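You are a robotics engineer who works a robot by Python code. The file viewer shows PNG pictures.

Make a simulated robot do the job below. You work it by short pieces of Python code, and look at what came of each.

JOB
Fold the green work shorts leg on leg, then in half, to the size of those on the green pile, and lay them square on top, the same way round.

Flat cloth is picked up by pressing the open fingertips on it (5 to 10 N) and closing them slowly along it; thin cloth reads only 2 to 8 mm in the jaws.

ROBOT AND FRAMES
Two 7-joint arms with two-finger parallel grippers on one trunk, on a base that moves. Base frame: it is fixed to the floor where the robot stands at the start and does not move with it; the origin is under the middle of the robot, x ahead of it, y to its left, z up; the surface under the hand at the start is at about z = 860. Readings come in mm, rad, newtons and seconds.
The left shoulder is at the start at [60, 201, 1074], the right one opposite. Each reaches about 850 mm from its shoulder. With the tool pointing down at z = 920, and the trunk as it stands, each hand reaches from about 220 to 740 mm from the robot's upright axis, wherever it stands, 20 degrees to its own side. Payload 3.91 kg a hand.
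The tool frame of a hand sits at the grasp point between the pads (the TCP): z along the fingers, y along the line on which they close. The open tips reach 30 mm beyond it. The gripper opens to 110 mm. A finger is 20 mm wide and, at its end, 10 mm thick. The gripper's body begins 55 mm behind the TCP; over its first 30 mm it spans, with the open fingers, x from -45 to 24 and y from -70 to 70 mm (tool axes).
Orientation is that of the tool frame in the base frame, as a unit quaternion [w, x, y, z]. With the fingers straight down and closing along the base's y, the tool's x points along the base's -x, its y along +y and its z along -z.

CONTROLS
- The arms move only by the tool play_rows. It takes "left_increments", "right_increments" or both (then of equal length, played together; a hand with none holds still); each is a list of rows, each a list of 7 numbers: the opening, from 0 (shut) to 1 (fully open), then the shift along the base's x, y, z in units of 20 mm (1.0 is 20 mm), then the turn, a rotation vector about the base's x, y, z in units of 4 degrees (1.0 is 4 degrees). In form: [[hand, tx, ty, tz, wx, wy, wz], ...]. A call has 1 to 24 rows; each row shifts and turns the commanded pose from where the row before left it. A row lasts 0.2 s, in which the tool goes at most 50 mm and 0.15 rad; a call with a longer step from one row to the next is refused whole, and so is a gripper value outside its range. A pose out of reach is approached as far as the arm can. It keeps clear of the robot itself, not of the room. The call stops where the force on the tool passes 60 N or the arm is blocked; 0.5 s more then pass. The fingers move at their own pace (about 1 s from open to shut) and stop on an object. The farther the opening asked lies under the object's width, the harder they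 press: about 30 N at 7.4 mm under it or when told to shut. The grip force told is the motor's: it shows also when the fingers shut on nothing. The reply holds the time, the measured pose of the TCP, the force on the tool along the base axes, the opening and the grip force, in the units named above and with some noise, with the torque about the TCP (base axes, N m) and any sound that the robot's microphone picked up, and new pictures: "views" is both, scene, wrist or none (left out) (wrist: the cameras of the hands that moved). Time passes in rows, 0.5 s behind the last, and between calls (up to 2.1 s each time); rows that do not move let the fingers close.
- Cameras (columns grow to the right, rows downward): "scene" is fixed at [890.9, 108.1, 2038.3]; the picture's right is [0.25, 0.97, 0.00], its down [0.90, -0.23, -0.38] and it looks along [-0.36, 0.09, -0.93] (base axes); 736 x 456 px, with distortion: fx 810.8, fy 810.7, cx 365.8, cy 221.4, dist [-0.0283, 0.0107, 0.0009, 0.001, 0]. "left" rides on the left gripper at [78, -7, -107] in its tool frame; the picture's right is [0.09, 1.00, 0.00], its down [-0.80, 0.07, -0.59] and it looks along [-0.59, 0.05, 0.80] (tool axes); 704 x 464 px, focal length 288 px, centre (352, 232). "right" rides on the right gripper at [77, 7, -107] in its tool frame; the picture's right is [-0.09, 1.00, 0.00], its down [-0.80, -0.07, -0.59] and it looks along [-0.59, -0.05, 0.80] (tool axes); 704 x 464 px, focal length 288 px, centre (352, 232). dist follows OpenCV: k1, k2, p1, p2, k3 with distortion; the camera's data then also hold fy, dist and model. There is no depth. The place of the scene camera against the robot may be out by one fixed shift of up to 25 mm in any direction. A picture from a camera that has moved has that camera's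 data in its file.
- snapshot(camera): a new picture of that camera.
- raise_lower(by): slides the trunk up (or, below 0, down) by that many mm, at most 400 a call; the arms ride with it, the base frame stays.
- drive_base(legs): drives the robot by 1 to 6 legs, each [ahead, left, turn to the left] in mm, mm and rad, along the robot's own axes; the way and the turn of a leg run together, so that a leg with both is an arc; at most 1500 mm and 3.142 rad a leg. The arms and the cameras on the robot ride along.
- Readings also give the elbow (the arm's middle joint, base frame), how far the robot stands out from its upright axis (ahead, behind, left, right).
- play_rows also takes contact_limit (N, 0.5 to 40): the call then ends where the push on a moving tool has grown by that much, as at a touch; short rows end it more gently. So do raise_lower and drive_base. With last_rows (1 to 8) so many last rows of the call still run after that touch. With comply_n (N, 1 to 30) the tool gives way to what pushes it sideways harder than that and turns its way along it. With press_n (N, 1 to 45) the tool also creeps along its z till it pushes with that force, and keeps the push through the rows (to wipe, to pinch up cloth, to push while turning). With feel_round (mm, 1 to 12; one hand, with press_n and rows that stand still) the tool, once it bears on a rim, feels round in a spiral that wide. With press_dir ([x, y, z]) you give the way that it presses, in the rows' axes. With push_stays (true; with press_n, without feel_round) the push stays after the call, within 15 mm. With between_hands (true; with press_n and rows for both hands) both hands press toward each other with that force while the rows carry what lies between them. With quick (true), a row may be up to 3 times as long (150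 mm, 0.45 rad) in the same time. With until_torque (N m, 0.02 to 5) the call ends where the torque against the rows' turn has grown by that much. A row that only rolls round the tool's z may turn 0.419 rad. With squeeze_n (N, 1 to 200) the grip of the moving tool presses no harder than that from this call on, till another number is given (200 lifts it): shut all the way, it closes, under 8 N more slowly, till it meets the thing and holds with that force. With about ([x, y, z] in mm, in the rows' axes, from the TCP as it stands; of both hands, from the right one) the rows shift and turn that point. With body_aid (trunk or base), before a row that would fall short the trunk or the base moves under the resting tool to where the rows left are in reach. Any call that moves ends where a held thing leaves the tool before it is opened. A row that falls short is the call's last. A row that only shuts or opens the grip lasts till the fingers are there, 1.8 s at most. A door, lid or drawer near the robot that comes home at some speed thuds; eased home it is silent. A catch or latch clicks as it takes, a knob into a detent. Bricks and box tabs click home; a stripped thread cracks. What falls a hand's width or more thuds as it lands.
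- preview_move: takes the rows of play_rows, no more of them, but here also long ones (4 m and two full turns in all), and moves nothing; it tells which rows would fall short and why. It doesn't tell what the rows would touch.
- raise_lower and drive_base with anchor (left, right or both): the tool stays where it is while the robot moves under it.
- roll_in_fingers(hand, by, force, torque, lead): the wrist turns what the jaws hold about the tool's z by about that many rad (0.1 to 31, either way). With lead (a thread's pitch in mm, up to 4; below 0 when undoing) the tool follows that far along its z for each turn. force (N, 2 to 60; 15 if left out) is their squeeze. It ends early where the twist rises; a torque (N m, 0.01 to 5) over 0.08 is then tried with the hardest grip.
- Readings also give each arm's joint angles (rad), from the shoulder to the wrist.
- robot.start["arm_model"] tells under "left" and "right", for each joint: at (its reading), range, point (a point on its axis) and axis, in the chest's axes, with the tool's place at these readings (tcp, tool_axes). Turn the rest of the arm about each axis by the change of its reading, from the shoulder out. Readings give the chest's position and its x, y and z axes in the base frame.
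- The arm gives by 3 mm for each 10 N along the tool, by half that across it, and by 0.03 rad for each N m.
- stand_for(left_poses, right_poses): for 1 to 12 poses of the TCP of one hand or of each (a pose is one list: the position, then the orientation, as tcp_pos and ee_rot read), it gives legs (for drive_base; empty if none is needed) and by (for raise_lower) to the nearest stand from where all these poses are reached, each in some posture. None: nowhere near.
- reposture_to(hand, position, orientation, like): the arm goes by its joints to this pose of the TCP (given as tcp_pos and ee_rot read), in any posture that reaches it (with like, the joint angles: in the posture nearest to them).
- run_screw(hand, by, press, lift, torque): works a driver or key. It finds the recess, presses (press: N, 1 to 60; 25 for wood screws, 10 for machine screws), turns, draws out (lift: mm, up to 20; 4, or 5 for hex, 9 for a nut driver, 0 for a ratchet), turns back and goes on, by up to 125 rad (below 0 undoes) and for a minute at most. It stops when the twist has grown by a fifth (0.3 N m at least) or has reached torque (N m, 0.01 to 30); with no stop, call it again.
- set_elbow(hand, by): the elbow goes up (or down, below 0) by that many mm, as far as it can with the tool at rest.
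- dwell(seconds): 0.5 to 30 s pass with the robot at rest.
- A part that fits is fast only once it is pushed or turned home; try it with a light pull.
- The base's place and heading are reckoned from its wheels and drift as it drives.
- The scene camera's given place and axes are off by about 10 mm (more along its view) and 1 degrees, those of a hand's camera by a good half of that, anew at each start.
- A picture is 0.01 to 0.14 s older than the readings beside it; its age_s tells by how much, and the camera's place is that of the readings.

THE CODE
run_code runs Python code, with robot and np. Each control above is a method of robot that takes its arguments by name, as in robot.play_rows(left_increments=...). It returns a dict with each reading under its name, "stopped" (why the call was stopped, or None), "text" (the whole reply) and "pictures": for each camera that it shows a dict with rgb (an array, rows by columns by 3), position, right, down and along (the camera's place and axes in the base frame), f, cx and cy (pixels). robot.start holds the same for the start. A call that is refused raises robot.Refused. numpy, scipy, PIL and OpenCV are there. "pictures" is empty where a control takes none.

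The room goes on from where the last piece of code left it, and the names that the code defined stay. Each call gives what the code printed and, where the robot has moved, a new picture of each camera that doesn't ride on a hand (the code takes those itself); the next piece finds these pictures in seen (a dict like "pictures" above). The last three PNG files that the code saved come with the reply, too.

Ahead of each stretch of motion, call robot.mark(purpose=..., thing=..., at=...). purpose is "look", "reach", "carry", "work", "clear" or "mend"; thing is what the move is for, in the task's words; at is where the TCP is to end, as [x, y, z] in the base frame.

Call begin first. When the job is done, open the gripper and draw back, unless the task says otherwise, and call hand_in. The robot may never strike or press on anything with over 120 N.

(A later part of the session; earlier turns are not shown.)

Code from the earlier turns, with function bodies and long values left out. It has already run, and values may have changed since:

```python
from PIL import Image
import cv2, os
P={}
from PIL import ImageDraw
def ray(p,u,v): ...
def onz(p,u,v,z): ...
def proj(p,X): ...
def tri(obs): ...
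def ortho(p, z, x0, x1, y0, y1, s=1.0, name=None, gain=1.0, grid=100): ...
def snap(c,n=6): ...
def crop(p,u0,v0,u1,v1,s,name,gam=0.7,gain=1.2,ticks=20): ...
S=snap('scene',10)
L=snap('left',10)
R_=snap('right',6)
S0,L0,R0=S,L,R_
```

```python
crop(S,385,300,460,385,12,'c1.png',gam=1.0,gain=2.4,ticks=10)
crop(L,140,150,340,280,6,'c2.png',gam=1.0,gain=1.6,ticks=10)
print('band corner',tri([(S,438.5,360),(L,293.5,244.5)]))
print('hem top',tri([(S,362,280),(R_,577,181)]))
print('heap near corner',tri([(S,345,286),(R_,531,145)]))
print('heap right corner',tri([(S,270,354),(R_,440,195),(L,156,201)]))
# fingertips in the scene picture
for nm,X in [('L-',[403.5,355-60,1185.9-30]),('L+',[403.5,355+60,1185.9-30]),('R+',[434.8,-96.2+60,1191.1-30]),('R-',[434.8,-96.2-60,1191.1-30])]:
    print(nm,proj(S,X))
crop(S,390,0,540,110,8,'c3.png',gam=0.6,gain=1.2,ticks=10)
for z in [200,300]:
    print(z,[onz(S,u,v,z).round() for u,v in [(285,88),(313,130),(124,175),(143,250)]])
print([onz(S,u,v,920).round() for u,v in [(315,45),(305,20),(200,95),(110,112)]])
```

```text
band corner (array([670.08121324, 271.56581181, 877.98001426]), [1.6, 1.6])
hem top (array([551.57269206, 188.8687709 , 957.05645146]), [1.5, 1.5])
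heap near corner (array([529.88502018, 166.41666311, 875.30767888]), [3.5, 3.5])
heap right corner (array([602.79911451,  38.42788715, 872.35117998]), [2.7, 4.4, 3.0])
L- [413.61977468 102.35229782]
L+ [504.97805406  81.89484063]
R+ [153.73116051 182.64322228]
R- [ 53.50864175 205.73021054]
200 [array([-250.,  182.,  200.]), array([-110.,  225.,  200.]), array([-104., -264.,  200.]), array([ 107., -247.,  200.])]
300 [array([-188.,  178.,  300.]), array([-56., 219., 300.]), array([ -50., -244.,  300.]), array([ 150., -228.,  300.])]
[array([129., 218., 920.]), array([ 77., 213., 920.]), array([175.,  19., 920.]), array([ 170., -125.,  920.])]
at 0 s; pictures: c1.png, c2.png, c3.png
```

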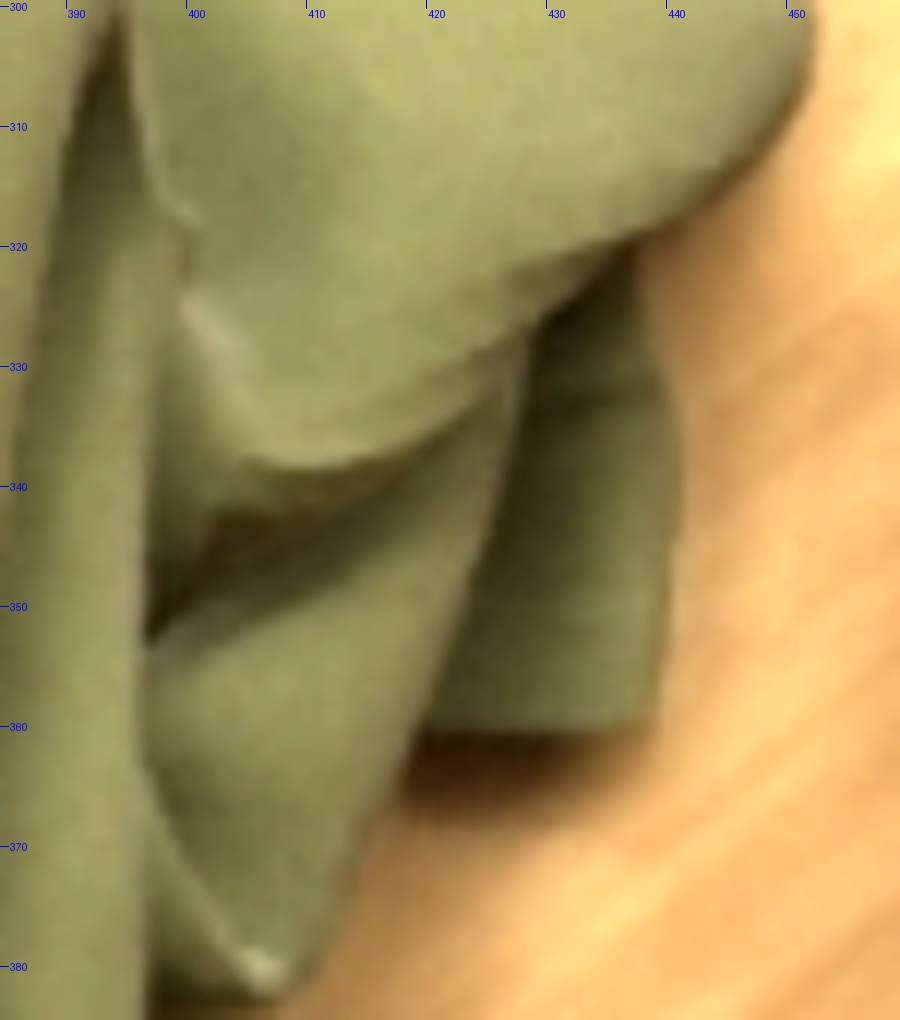

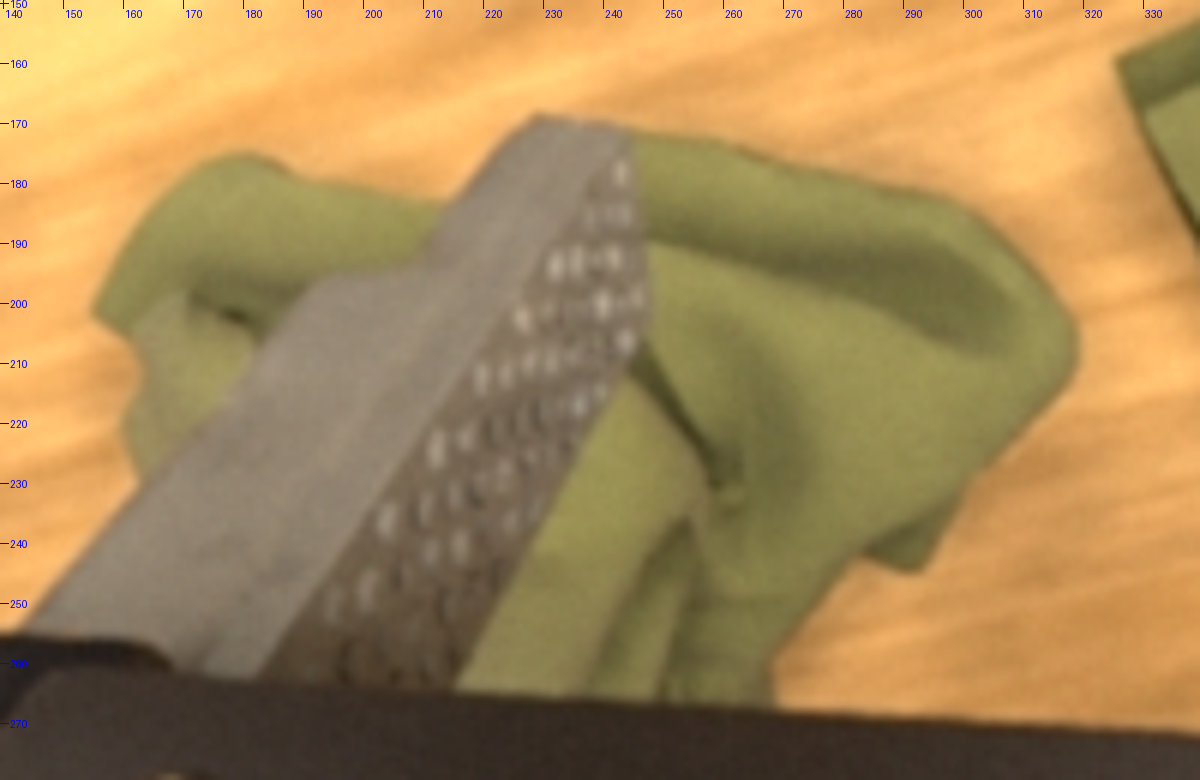

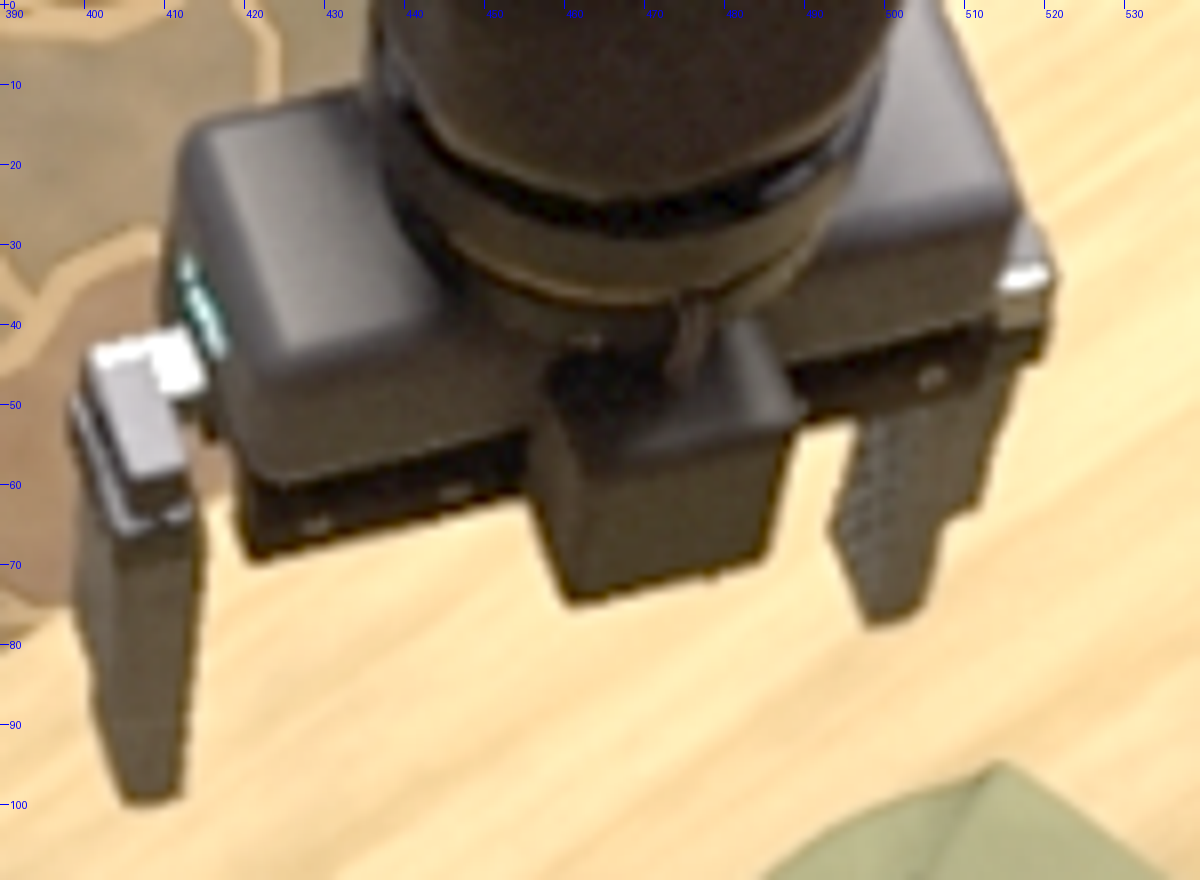

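```python
from scipy.spatial.transform import Rotation as Ro, Slerp
from scipy.interpolate import PchipInterpolator
st=dict(robot.start)
def upd(r):
    for k,v in r.items():
        if k not in ('pictures',): st[k]=v
    return r
def q2R(q): return Ro.from_quat([q[1],q[2],q[3],q[0]])
def R2q(R): x,y,z,w=R.as_quat(); return [w,x,y,z]
def pose(h): return np.array(st[h+'_tcp_pos'],float), q2R(st[h+'_ee_rot'])
grip={'left':1.0,'right':1.0}
RD=Ro.from_matrix(np.diag([-1.,1,-1]))
def Rz(d): return Ro.from_euler('z',d,degrees=True)
def ori(yaw=0,tilt=0,az=0):
    # yaw about z of the default down pose; then lean the fingers by tilt toward azimuth az
    a=np.radians(az); ax=np.array([np.sin(a),-np.cos(a),0])
    return Ro.from_rotvec(ax*np.radians(tilt))*Rz(yaw)*RD
def frame(z,x):
    z=np.array(z,float);z/=np.linalg.norm(z);x=np.array(x,float);x-=z*(x@z);x/=np.linalg.norm(x)
    return Ro.from_matrix(np.stack([x,np.cross(z,x),z],1))
def plan(h,wps,n,ease=True,ts=None,start=None):
    p0,R0_=start if start else pose(h)
    Ps=[p0];Rs=[R0_];G=[grip[h]]
    for w in wps:
        Ps.append(np.array(w[0],float) if w[0] is not None else Ps[-1]); Rs.append(w[1] if len(w)>1 and w[1] is not None else Rs[-1]); G.append(w[2] if len(w)>2 and w[2] is not None else G[-1])
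    if ts is None:
        d=[max(np.linalg.norm(Ps[i+1]-Ps[i])/50,(Rs[i+1]*Rs[i].inv()).magnitude()/0.15,1e-3) for i in range(len(wps))]
        t=np.r_[0,np.cumsum(d)];t/=t[-1]
    else: t=np.r_[0,ts]
    u=np.linspace(0,1,n+1)
    if ease: u=0.45*u+0.55*(3*u**2-2*u**3)
    u=np.clip(u,0,1)
    pp=PchipInterpolator(t,np.array(Ps))(u); rr=Slerp(t,Ro.concatenate(Rs))(u); gg=np.interp(u,t,G)
    rows=[]
    for i in range(n):
        rows.append([float(np.clip(gg[i+1],0,1))]+list((pp[i+1]-pp[i])/20)+list(np.degrees((rr[i+1]*rr[i].inv()).as_rotvec())/4))
    return [[float(x) for x in r] for r in rows]
def okrows(rows,vmax=48,wmax=0.145):
    a=np.array(rows); return np.linalg.norm(a[:,1:4],axis=1).max()*20<=vmax and np.radians(np.linalg.norm(a[:,4:7],axis=1).max()*4)<=wmax
def mkrows(left=None,right=None,v=40,n=None,ease=True,ts=None,w=0.145):
    m=n or 2
    while True:
        rs={h:plan(h,wp,m,ease,ts) for h,wp in (('left',left),('right',right)) if wp}
        if all(okrows(r,v,w) for r in rs.values()): return rs
        m+=1
def brief(r):
    s=f"t={r.get('clock')} stopped={r.get('stopped')}"
    for h in('left','right'):
        if h+'_tcp_pos' in r: s+=f"\n {h}: p={r[h+'_tcp_pos']} F={r[h+'_force']} w={r[h+'_width']} g={r[h+'_gripper_force']} elbow={r[h+'_elbow']} q={r[h+'_joint angles']}"
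    print(s)
def play(rs,quiet=False,**kw):
    N=len(next(iter(rs.values()))); k=int(np.ceil(N/24)); m=int(np.ceil(N/k))
    for i in range(0,N,m):
        r=upd(robot.play_rows(**{h+'_increments':x[i:i+m] for h,x in rs.items()},**kw))
        for h,x in rs.items(): grip[h]=x[min(i+m,N)-1][0]
        if r['stopped']: break
    if not quiet: brief(r)
    return r
def prev(rs):
    N=len(next(iter(rs.values())))
    if N>24:
        k=int(np.ceil(N/24)); o={}
        for h,x in rs.items():
            o[h]=[]
            for i in range(0,N,k):
                a=np.array(x[i:i+k]); Rr=Ro.identity()
                for b in a: Rr=Ro.from_rotvec(np.radians(b[4:7]*4))*Rr
                o[h].append([float(a[-1,0])]+[float(c) for c in a[:,1:4].sum(0)]+[float(c) for c in np.degrees(Rr.as_rotvec())/4])
        rs=o
    r=robot.preview_move(**{h+'_increments':x for h,x in rs.items()}); print(N,'rows:',r['text']); return r
def move(left=None,right=None,v=40,n=None,ease=True,ts=None,w=0.145,**kw):
    return play(mkrows(left,right,v,n,ease,ts,w),**kw)
rs=mkrows(left=[([660,280,1000],ori(-90),0.6)])
r=prev(rs)
print({k:v for k,v in r.items() if k!='text'})
```

```text
14 rows: every row is in reach
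{'stopped': None, 'every row is in reach': '', 'pictures': {}}
at 0 s; pictures: scene
```

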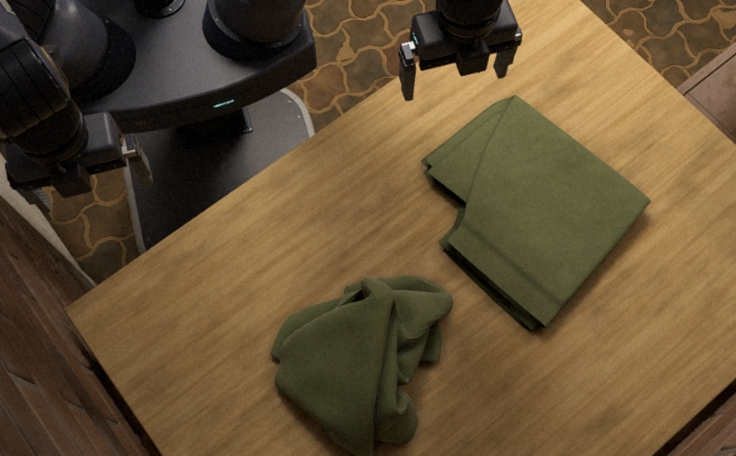

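```python
robot.mark(purpose='reach',thing='green work shorts (waistband)',at=[660,280,985])
r=move(left=[([660,280,985],ori(-90),0.6)])
L=snap('left'); L1=L
crop(L,0,0,704,464,2,'c1.png',gam=0.8,gain=1.3,ticks=40)
```

```text
t=3.4 stopped=None
 left: p=[659.7, 279.2, 984.7] F=[-0.2, -0.1, -0.2] w=65.9 g=0.1 elbow=[347.0, 294.0, 1228.0] q=[0.119, 1.023, 0.192, 0.682, -0.515, 1.449, -1.525]
 right: p=[434.6, -96.2, 1191.0] F=[-0.1, 0.0, 0.1] w=110.1 g=0.0 elbow=[140.0, -208.0, 1402.0] q=[-0.923, 0.405, -0.59, 1.37, -0.106, 1.553, 0.365]
at 3 s; pictures: scene, c1.png
```

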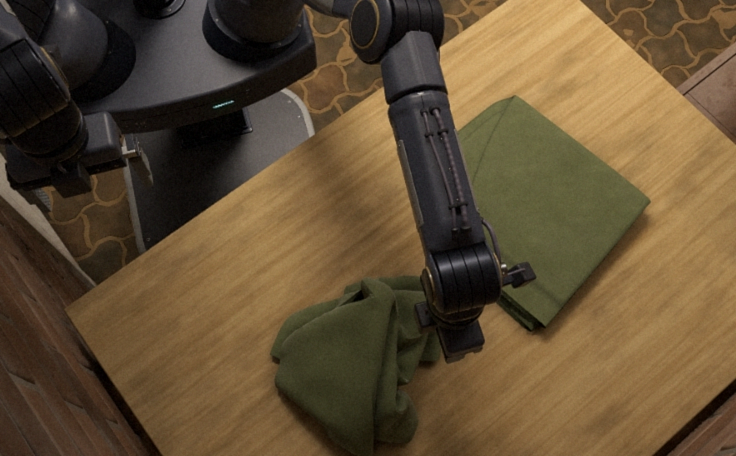

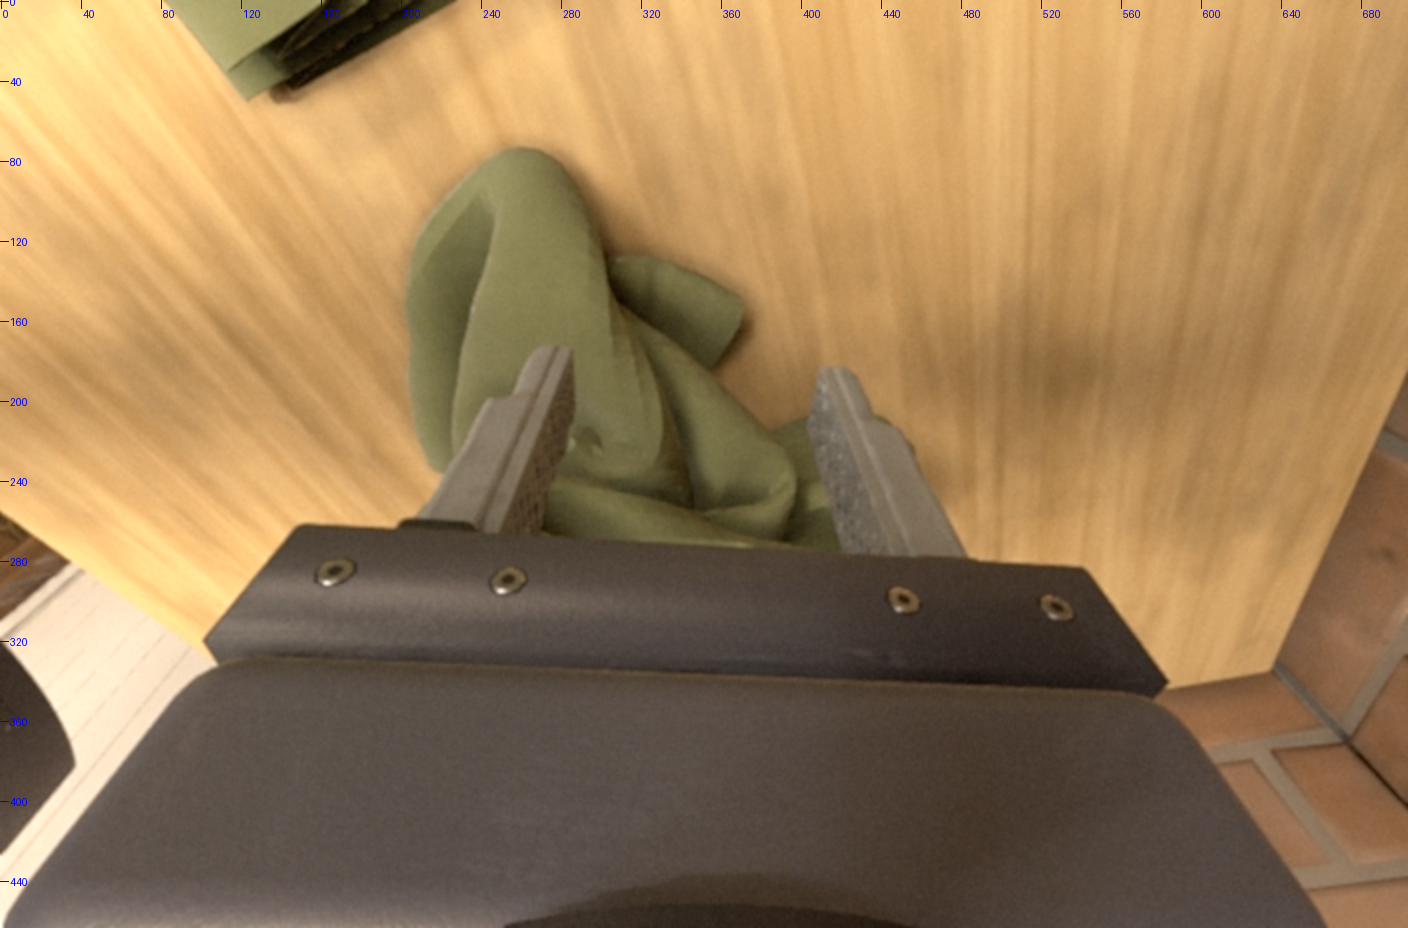

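```python
crop(L,270,100,420,230,8,'c1.png',gam=1.0,gain=1.9,ticks=10)
print(tri([(S0,438.5,360),(L0,293.5,244.5),(L1,370,150)]))
print(tri([(L0,293.5,244.5),(L1,370,150)]))
print('far right table corner',onz(L1,637,335,860))
ortho(L1,875,560,760,160,360,5,'c2.png',gain=1.5,grid=20)
ortho(S0,875,560,760,160,360,5,'c3.png',gain=2,grid=20)
```

```text
(array([672.21519151, 273.04163494, 874.66632108]), [2.3, 3.5, 4.1])
(array([676.06485901, 271.03200794, 868.19903403]), [2.9, 2.9])
far right table corner [1073.35413995   43.61752514  860.        ]
at 3 s; pictures: c1.png, c2.png, c3.png
```

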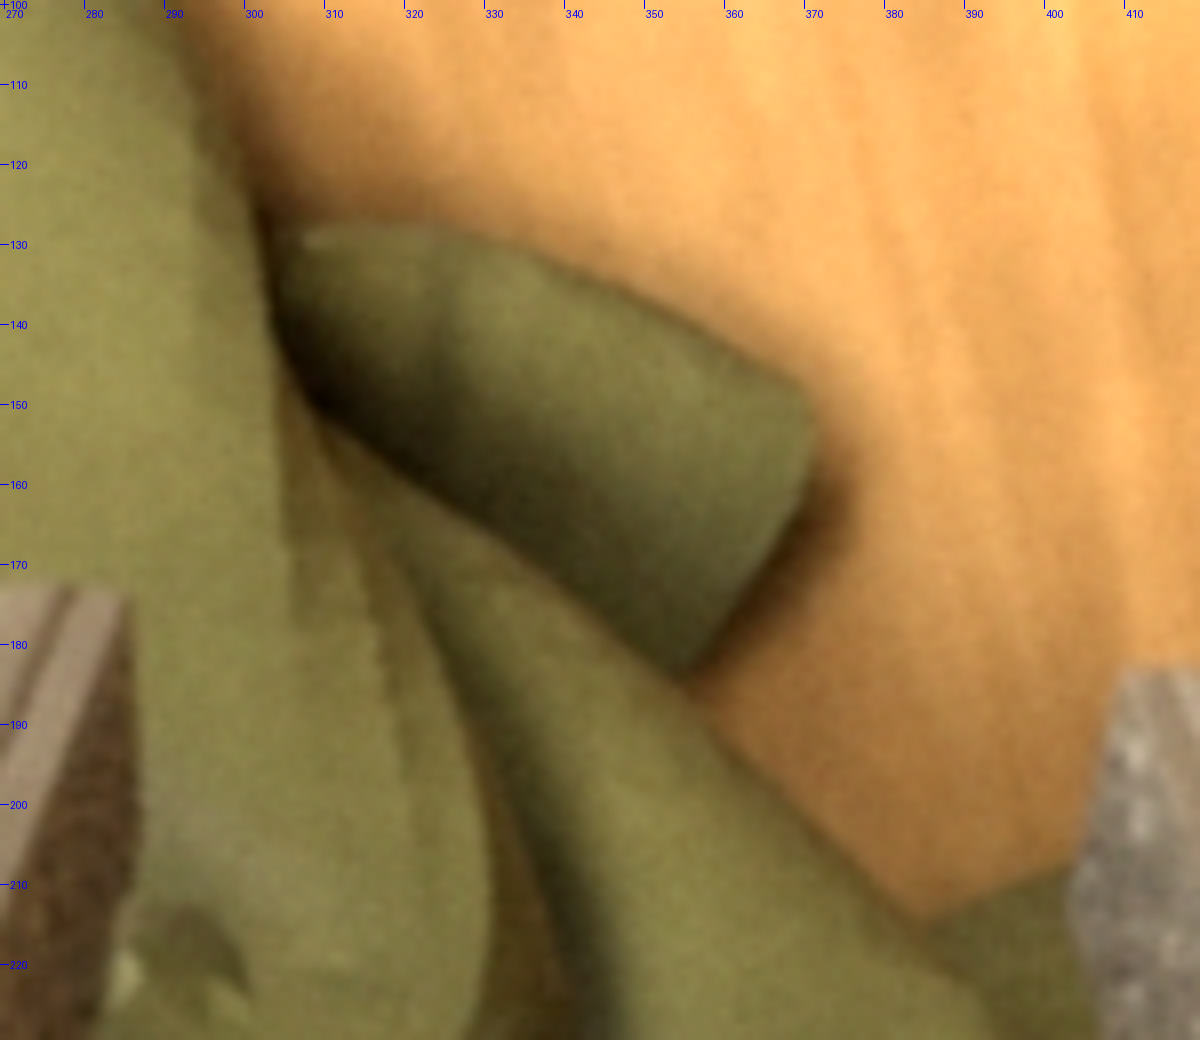

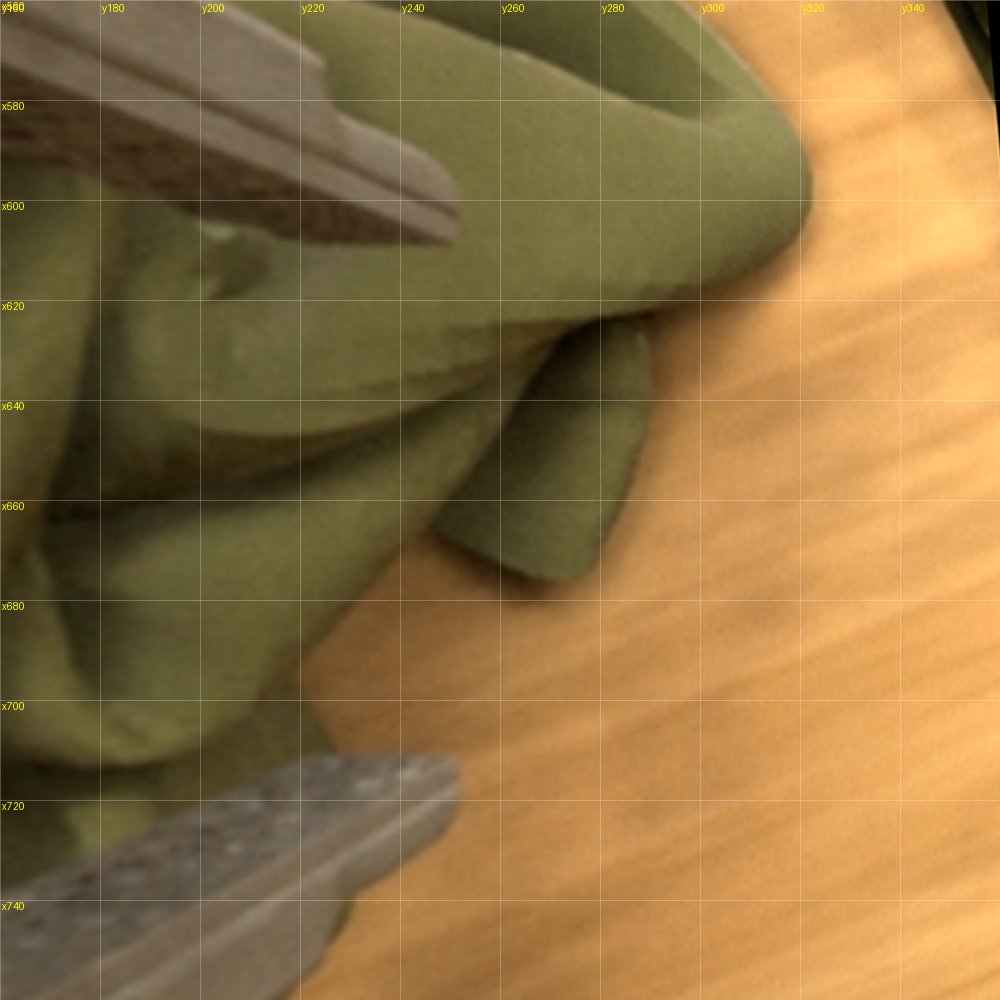

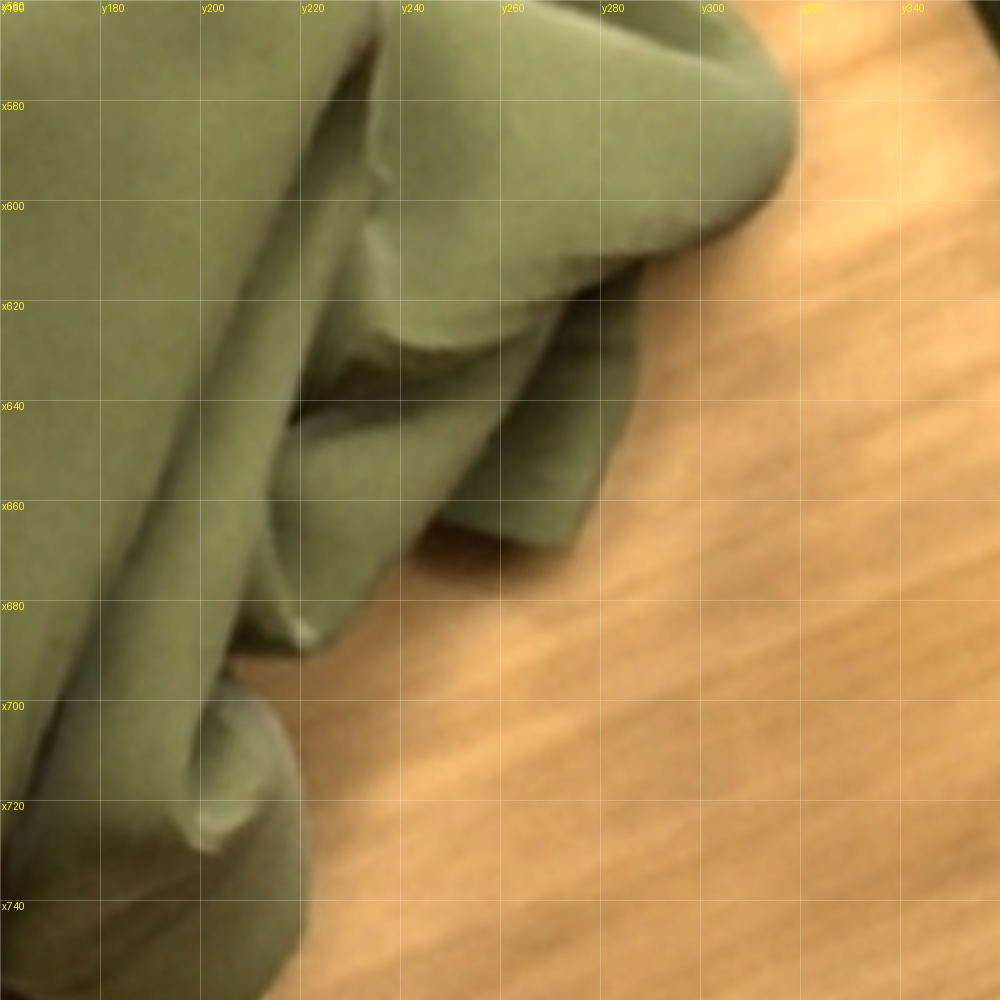

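```python
robot.mark(purpose='reach',thing='green work shorts (waistband)',at=[668,266,890])
r=move(left=[([669,268,945],ori(-105),0.52),([668,266,912],ori(-109),0.5)],v=25)
r=move(left=[([668,266,884],None,0.5)],v=4,ease=False,contact_limit=5)
L=snap('left',4)
crop(L,150,30,550,300,3,'c1.png',gam=0.8,gain=1.4,ticks=40)
```

```text
t=5.5 stopped=None
 left: p=[667.4, 266.1, 913.3] F=[0.1, -0.2, 0.6] w=56.2 g=0.1 elbow=[363.0, 291.0, 1193.0] q=[0.143, 1.136, 0.215, 0.7, -0.564, 1.337, -1.813]
 right: p=[434.7, -96.3, 1191.0] F=[-0.1, 0.1, 0.2] w=110.1 g=0.1 elbow=[141.0, -208.0, 1402.0] q=[-0.922, 0.405, -0.59, 1.37, -0.106, 1.553, 0.365]
t=7.2 stopped=stopped in row 5 (left hand): the force on the tool changed by as much as was asked; the commanded pose now lies on the row's line, as far along as the tool got
 left: p=[668.0, 266.1, 903.7] F=[0.4, -0.3, 3.0] w=56.2 g=0.0 elbow=[366.0, 291.0, 1187.0] q=[0.147, 1.154, 0.211, 0.695, -0.565, 1.326, -1.815]
 right: p=[434.7, -96.4, 1190.9] F=[-0.1, 0.1, 0.3] w=110.1 g=0.0 elbow=[141.0, -208.0, 1402.0] q=[-0.922, 0.407, -0.59, 1.37, -0.106, 1.555, 0.365]
at 8 s; pictures: scene, c1.png
```

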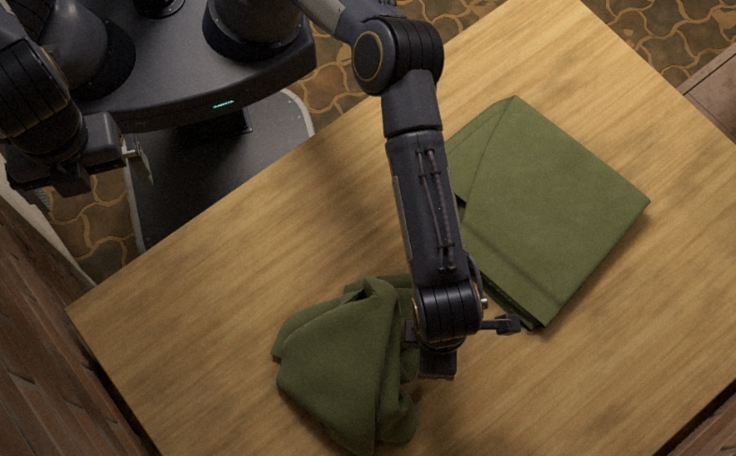

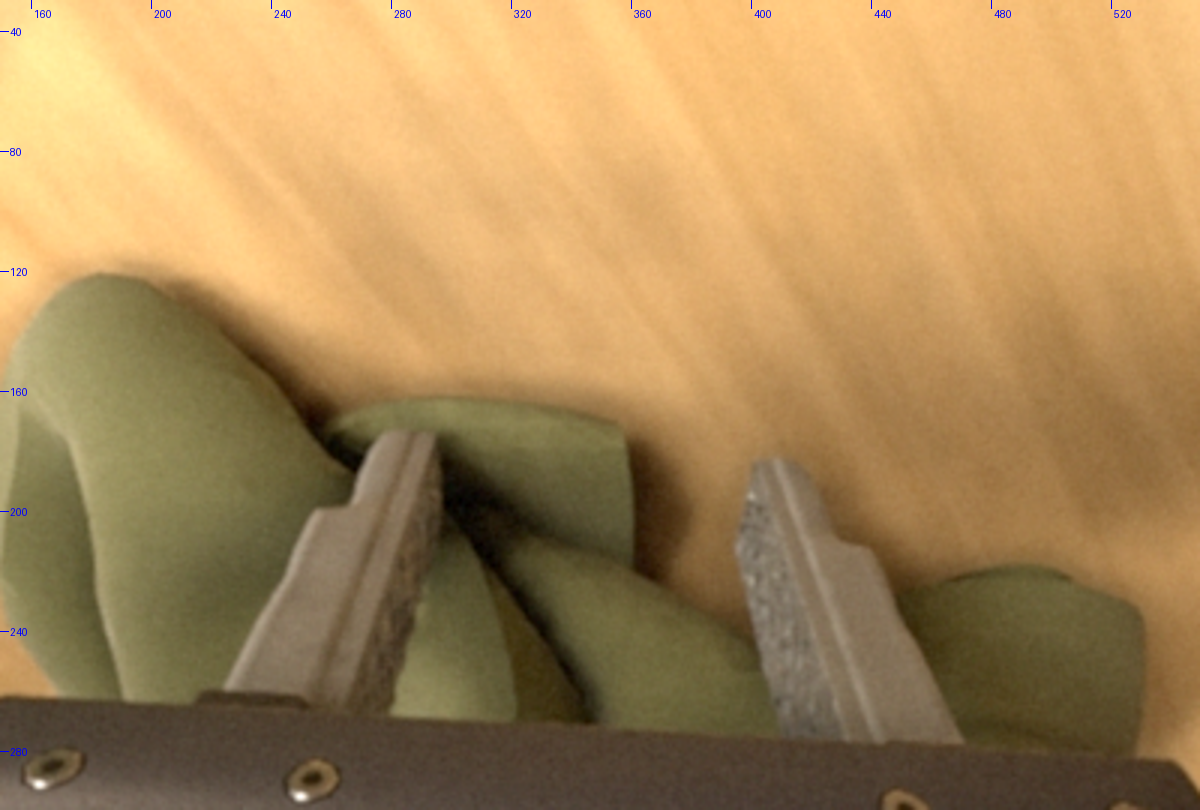

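```python
p,Rc=pose('left'); M=Rc.as_matrix()
d=M[:,0]*8+M[:,1]*3
print(d, onz(L,357,173,878))
robot.mark(purpose='reach',thing='green work shorts (waistband)',at=list((p+d+[0,0,-6]).round()))
r=move(left=[(p+[0,0,14],None,0.5),(p+d+[0,0,16],None,0.5),(p+d+[0,0,4],None,0.5)],n=5)
r=move(left=[(p+d+[0,0,-16],None,0.5)],v=3,ease=False,contact_limit=5)
L=snap('left',4)
crop(L,150,30,550,300,3,'c1.png',gam=0.8,gain=1.4,ticks=40)
```

```text
[ 5.43696372  6.59082956 -0.01978064] [674.59996852 281.2812478  878.        ]
t=9.2 stopped=None
 left: p=[673.0, 272.6, 906.1] F=[-0.2, -0.2, 0.0] w=56.2 g=0.0 elbow=[367.0, 291.0, 1183.0] q=[0.15, 1.168, 0.211, 0.648, -0.562, 1.347, -1.838]
 right: p=[434.8, -96.3, 1191.0] F=[-0.1, 0.1, 0.4] w=110.1 g=0.1 elbow=[140.0, -208.0, 1402.0] q=[-0.922, 0.405, -0.59, 1.37, -0.106, 1.555, 0.365]
t=11.2 stopped=stopped in row 7 (left hand): the force on the tool changed by as much as was asked; the commanded pose now lies on the row's line, as far along as the tool got
 left: p=[673.3, 272.6, 894.1] F=[0.2, 0.4, 1.9] w=56.2 g=0.0 elbow=[370.0, 290.0, 1176.0] q=[0.155, 1.189, 0.208, 0.646, -0.564, 1.332, -1.838]
 right: p=[434.8, -96.3, 1190.9] F=[0.0, 0.2, 0.1] w=110.1 g=0.1 elbow=[141.0, -208.0, 1402.0] q=[-0.922, 0.407, -0.59, 1.37, -0.106, 1.555, 0.365]
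at 11 s; pictures: scene, c1.png
```

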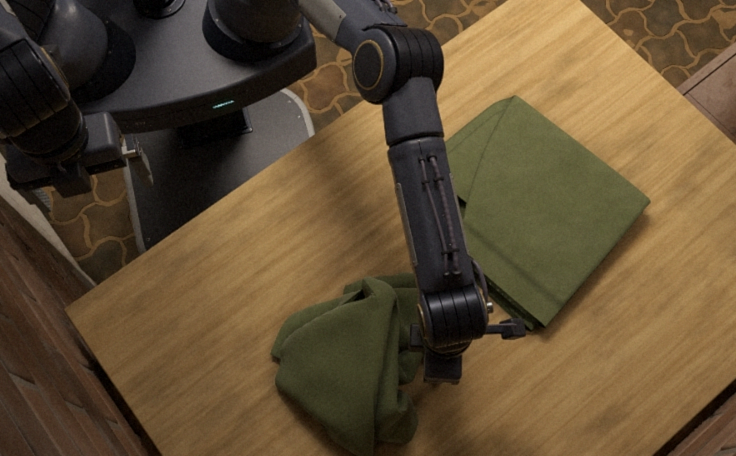

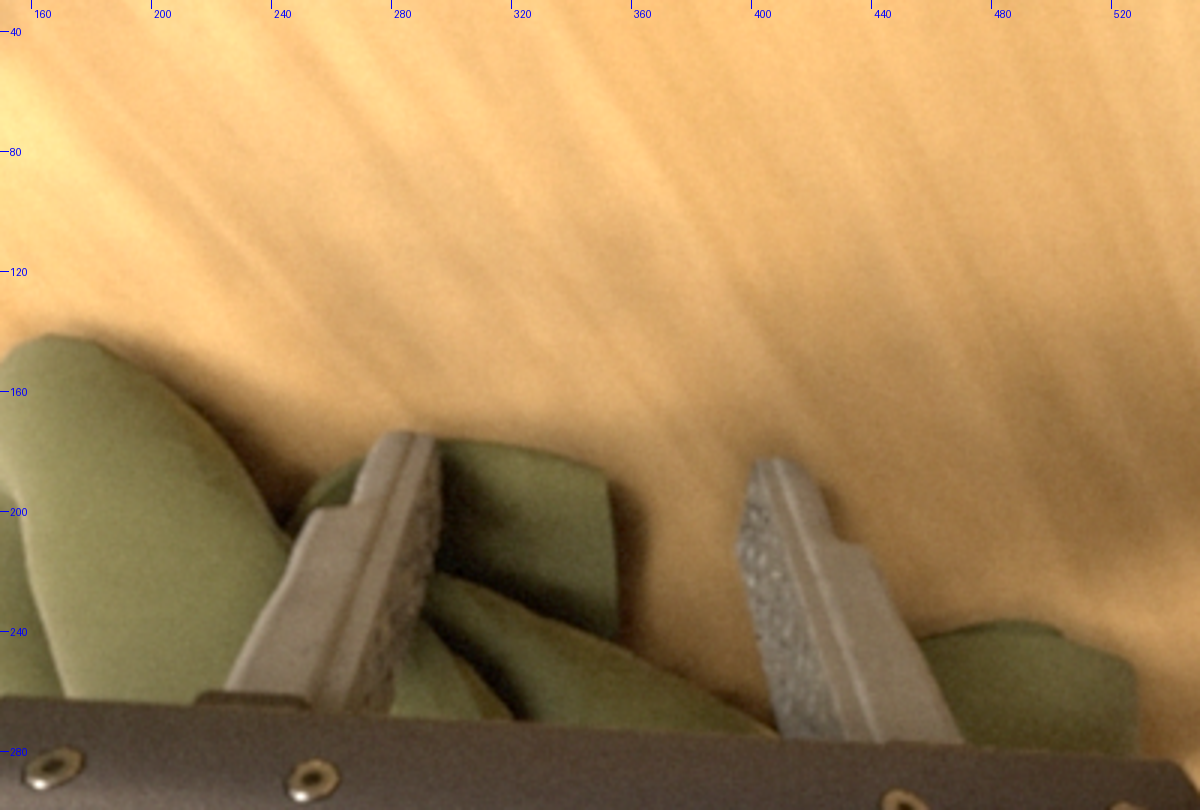

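```python
def pinch(hands,n=10,f=7,pre=2,post=3):
    rs={}
    for h in hands:
        g=grip[h]
        rs[h]=[[g,0,0,0,0,0,0]]*pre+[[float(g*(1-(i+1)/n)),0,0,0,0,0,0] for i in range(n)]+[[0,0,0,0,0,0,0]]*post
    return play(rs,press_n=f)
robot.mark(purpose='work',thing='green work shorts (pinch the waistband)',at=[673,273,892])
r=pinch(['left'])
print(r['text'])
L=snap('left',4)
crop(L,150,30,550,300,3,'c1.png',gam=0.8,gain=1.4,ticks=40)
```

```text
t=19.8 stopped=None
 left: p=[673.3, 272.8, 893.4] F=[-1.9, -1.0, 8.7] w=7.2 g=8.5 elbow=[370.0, 291.0, 1175.0] q=[0.157, 1.19, 0.208, 0.642, -0.56, 1.328, -1.841]
 right: p=[434.5, -96.5, 1191.1] F=[-0.1, 0.1, 0.3] w=110.1 g=0.1 elbow=[141.0, -208.0, 1402.0] q=[-0.922, 0.407, -0.59, 1.368, -0.106, 1.555, 0.365]
clock: 19.8
left_tcp_pos: [673.3, 272.8, 893.4]
left_ee_rot: [-0.001, 0.814, 0.581, -0.002]
left_force: [-1.9, -1.0, 8.7]
left_mean force: [-1.08, 0.24, 6.76]
left_moment: [0.02, 0.1, 0.0]
left_width: 7.2
left_gripper_force: 8.5
left_joint angles: [0.157, 1.19, 0.208, 0.642, -0.56, 1.328, -1.841]
left_elbow: [370.0, 291.0, 1175.0]
right_tcp_pos: [434.5, -96.5, 1191.1]
right_ee_rot: [-0.001, 0.0, 1.0, 0.0]
right_force: [-0.1, 0.1, 0.3]
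right_mean force: [-0.13, 0.16, 0.19]
right_moment: [-0.01, -0.02, 0.0]
right_width: 110.1
right_gripper_force: 0.1
right_joint angles: [-0.922, 0.407, -0.59, 1.368, -0.106, 1.555, 0.365]
right_elbow: [141.0, -208.0, 1402.0]
left joints allow a turn about the tool's z of: [1.222, -5.061]
trunk travel left (down, up): [-518.0, 72.0]
robot x, y, heading: [1.6, -1.2, -0.0]
stands out: [740.0, 290.0, 370.0, 300.0]
chest position: [1.9, 0.3, 1074.0]
chest axes: [[1.0, 0.0, -0.0018], [0.0, 1.0, -0.0002], [0.0018, 0.0002, 1.0]]
at 20 s; pictures: scene, c1.png
```

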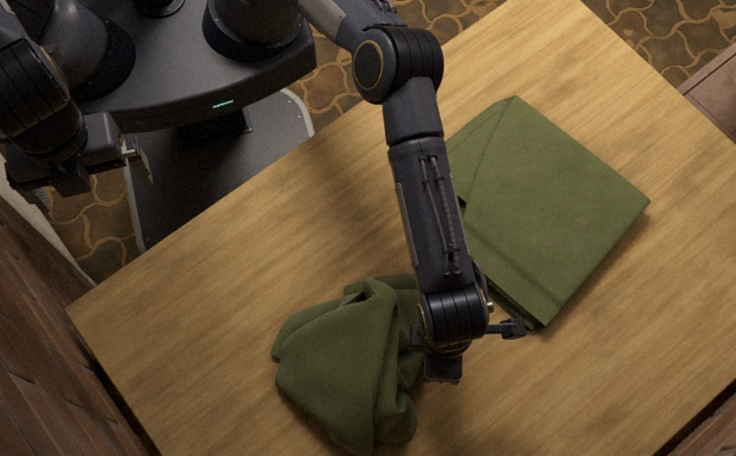

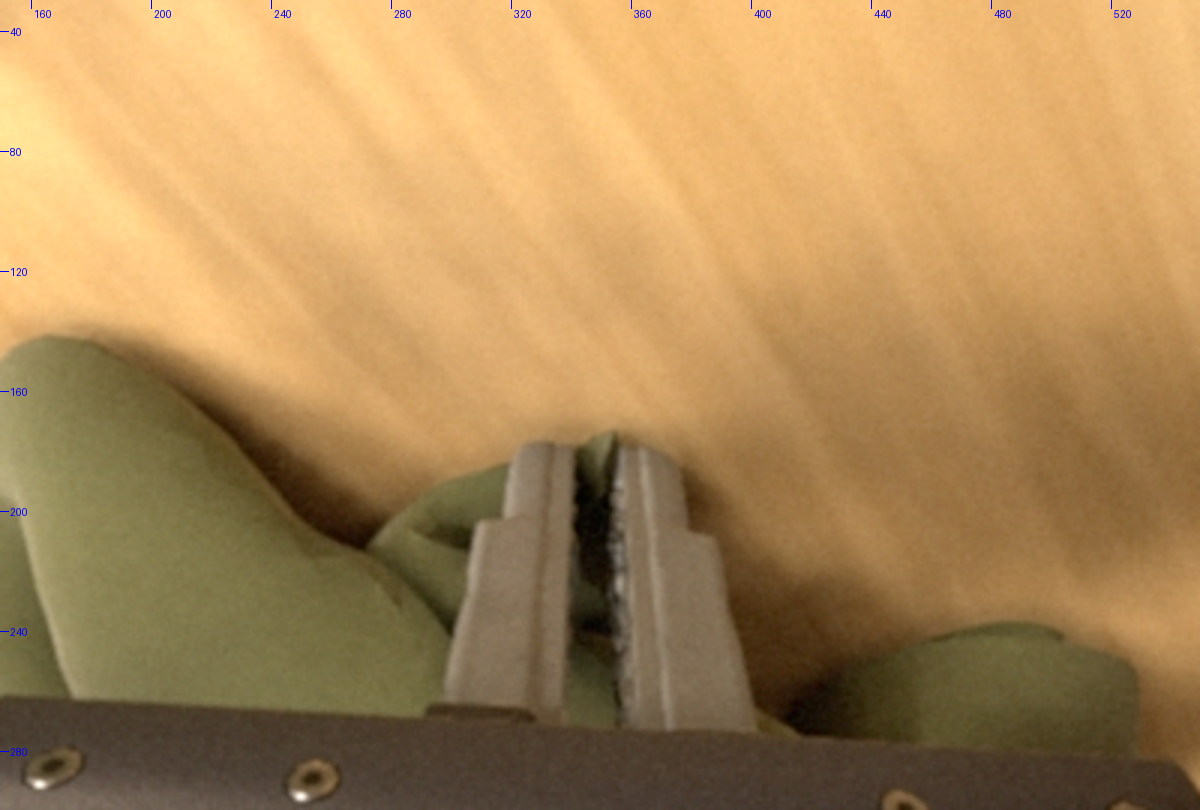

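```python
robot.mark(purpose='work',thing='green work shorts (lift to unfold)',at=[655,262,1010])
r=move(left=[([671,272,930],None,0),([655,262,1010],None,0)],v=20)
L=snap('left',3)
crop(L,150,30,550,300,3,'c1.png',gam=0.8,gain=1.4,ticks=40)
R_=snap('right',2)
crop(R_,352,0,704,300,3,'c2.png',gam=0.8,gain=1.4,ticks=40)
```

```text
t=21.9 stopped=None
 left: p=[655.0, 261.6, 1007.3] F=[0.0, 0.1, -0.7] w=2.9 g=30.0 elbow=[342.0, 288.0, 1239.0] q=[0.087, 0.993, 0.218, 0.696, -0.532, 1.485, -1.817]
 right: p=[434.8, -96.3, 1191.0] F=[-0.1, 0.0, 0.2] w=110.1 g=0.0 elbow=[141.0, -208.0, 1402.0] q=[-0.922, 0.405, -0.59, 1.37, -0.106, 1.555, 0.365]
at 23 s; pictures: scene, c1.png, c2.png
```

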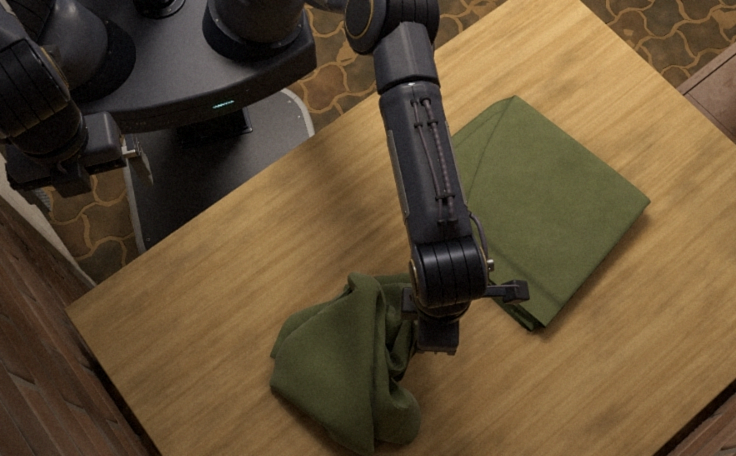

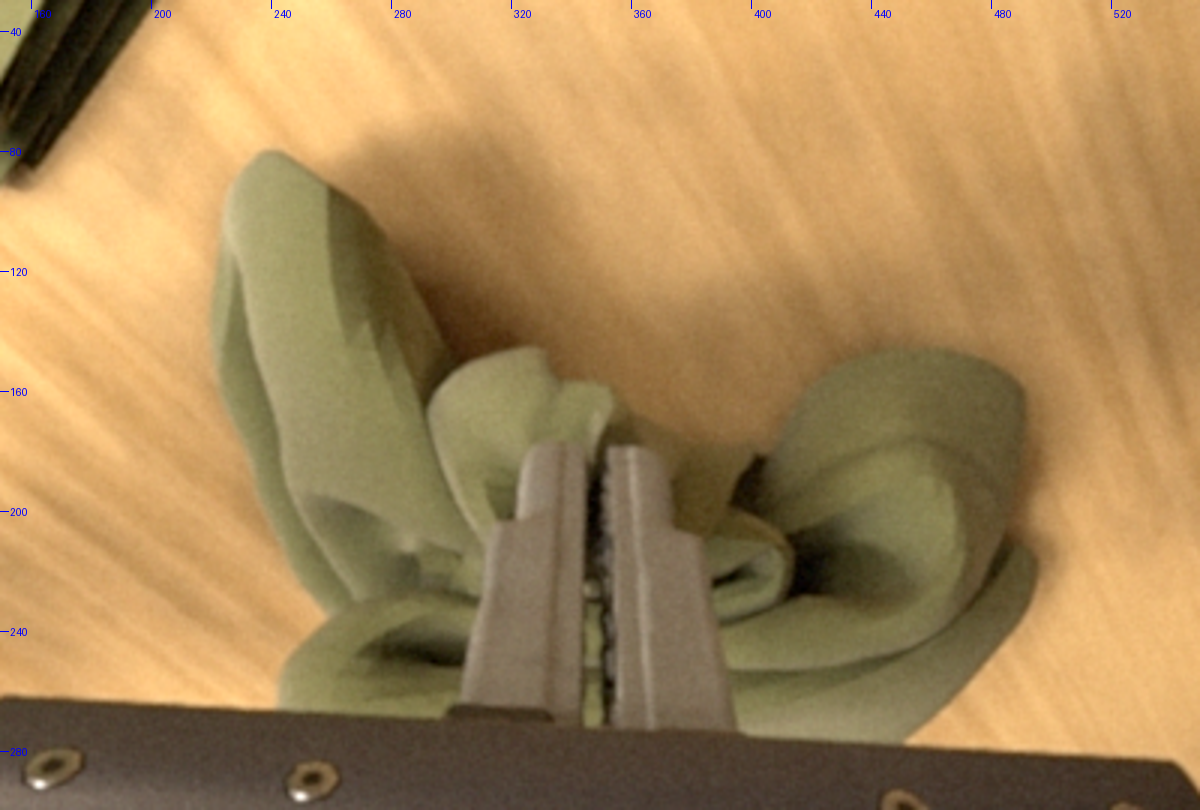

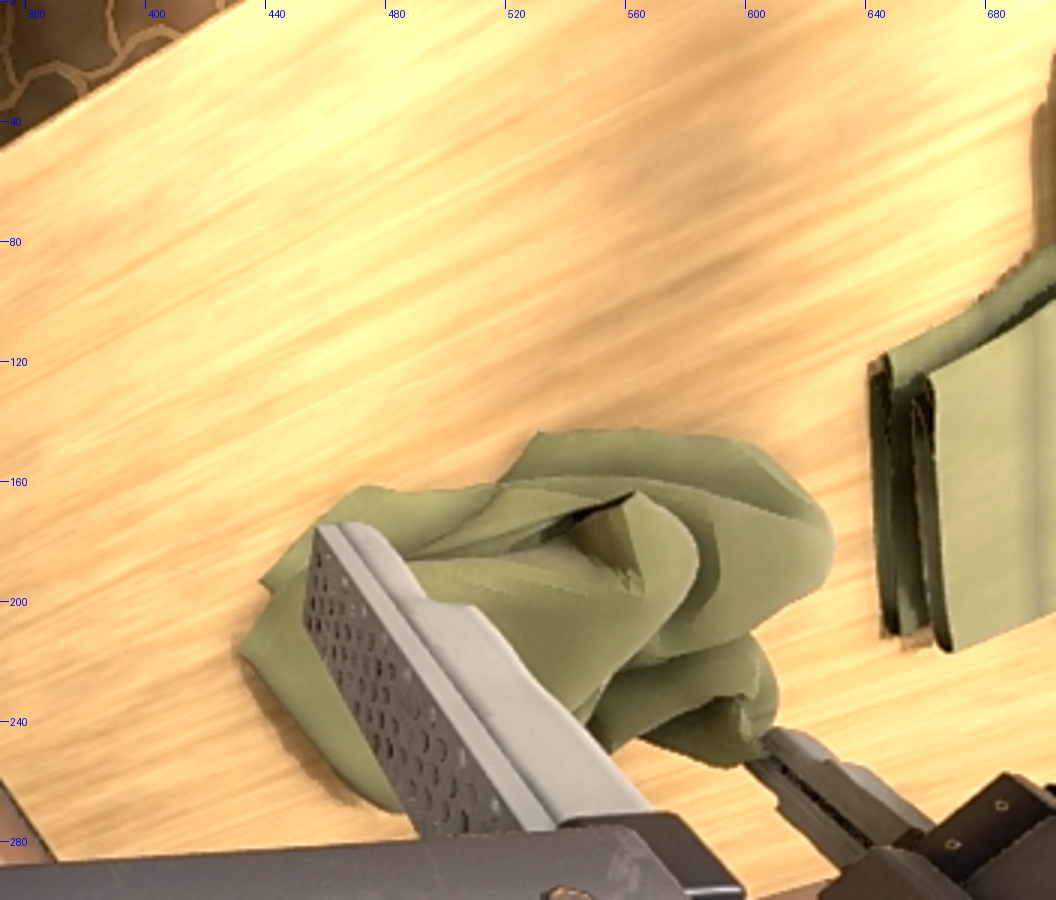

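```python
rs=mkrows(left=[([610,215,1220],ori(-109,25,-25),0),([560,160,1470],ori(-109,62,-30),0)],v=35)
prev(rs)
robot.mark(purpose='work',thing='green work shorts (lift to unfold)',at=[560,160,1470])
r=play(rs)
L=snap('left',3); R_=snap('right',3); S=snap('scene',6)
crop(L,0,0,704,464,1.6,'c1.png',gam=0.8,gain=1.3,ticks=40)
crop(R_,0,0,704,464,1.6,'c2.png',gam=0.8,gain=1.3,ticks=40)
crop(S,200,60,520,420,3,'c3.png',gam=0.8,gain=1.6,ticks=20)
```

```text
18 rows: every row is in reach
t=26.8 stopped=None
 left: p=[560.2, 160.5, 1469.7] F=[0.0, -0.2, -2.5] w=3.0 g=30.2 elbow=[159.0, 305.0, 1380.0] q=[-0.073, 0.298, 0.476, 0.768, -0.278, 1.178, -1.632]
 right: p=[434.9, -96.3, 1190.9] F=[-0.2, 0.1, 0.3] w=110.1 g=0.1 elbow=[141.0, -208.0, 1402.0] q=[-0.92, 0.408, -0.59, 1.368, -0.105, 1.555, 0.363]
at 29 s; pictures: scene, c1.png, c2.png, c3.png
```

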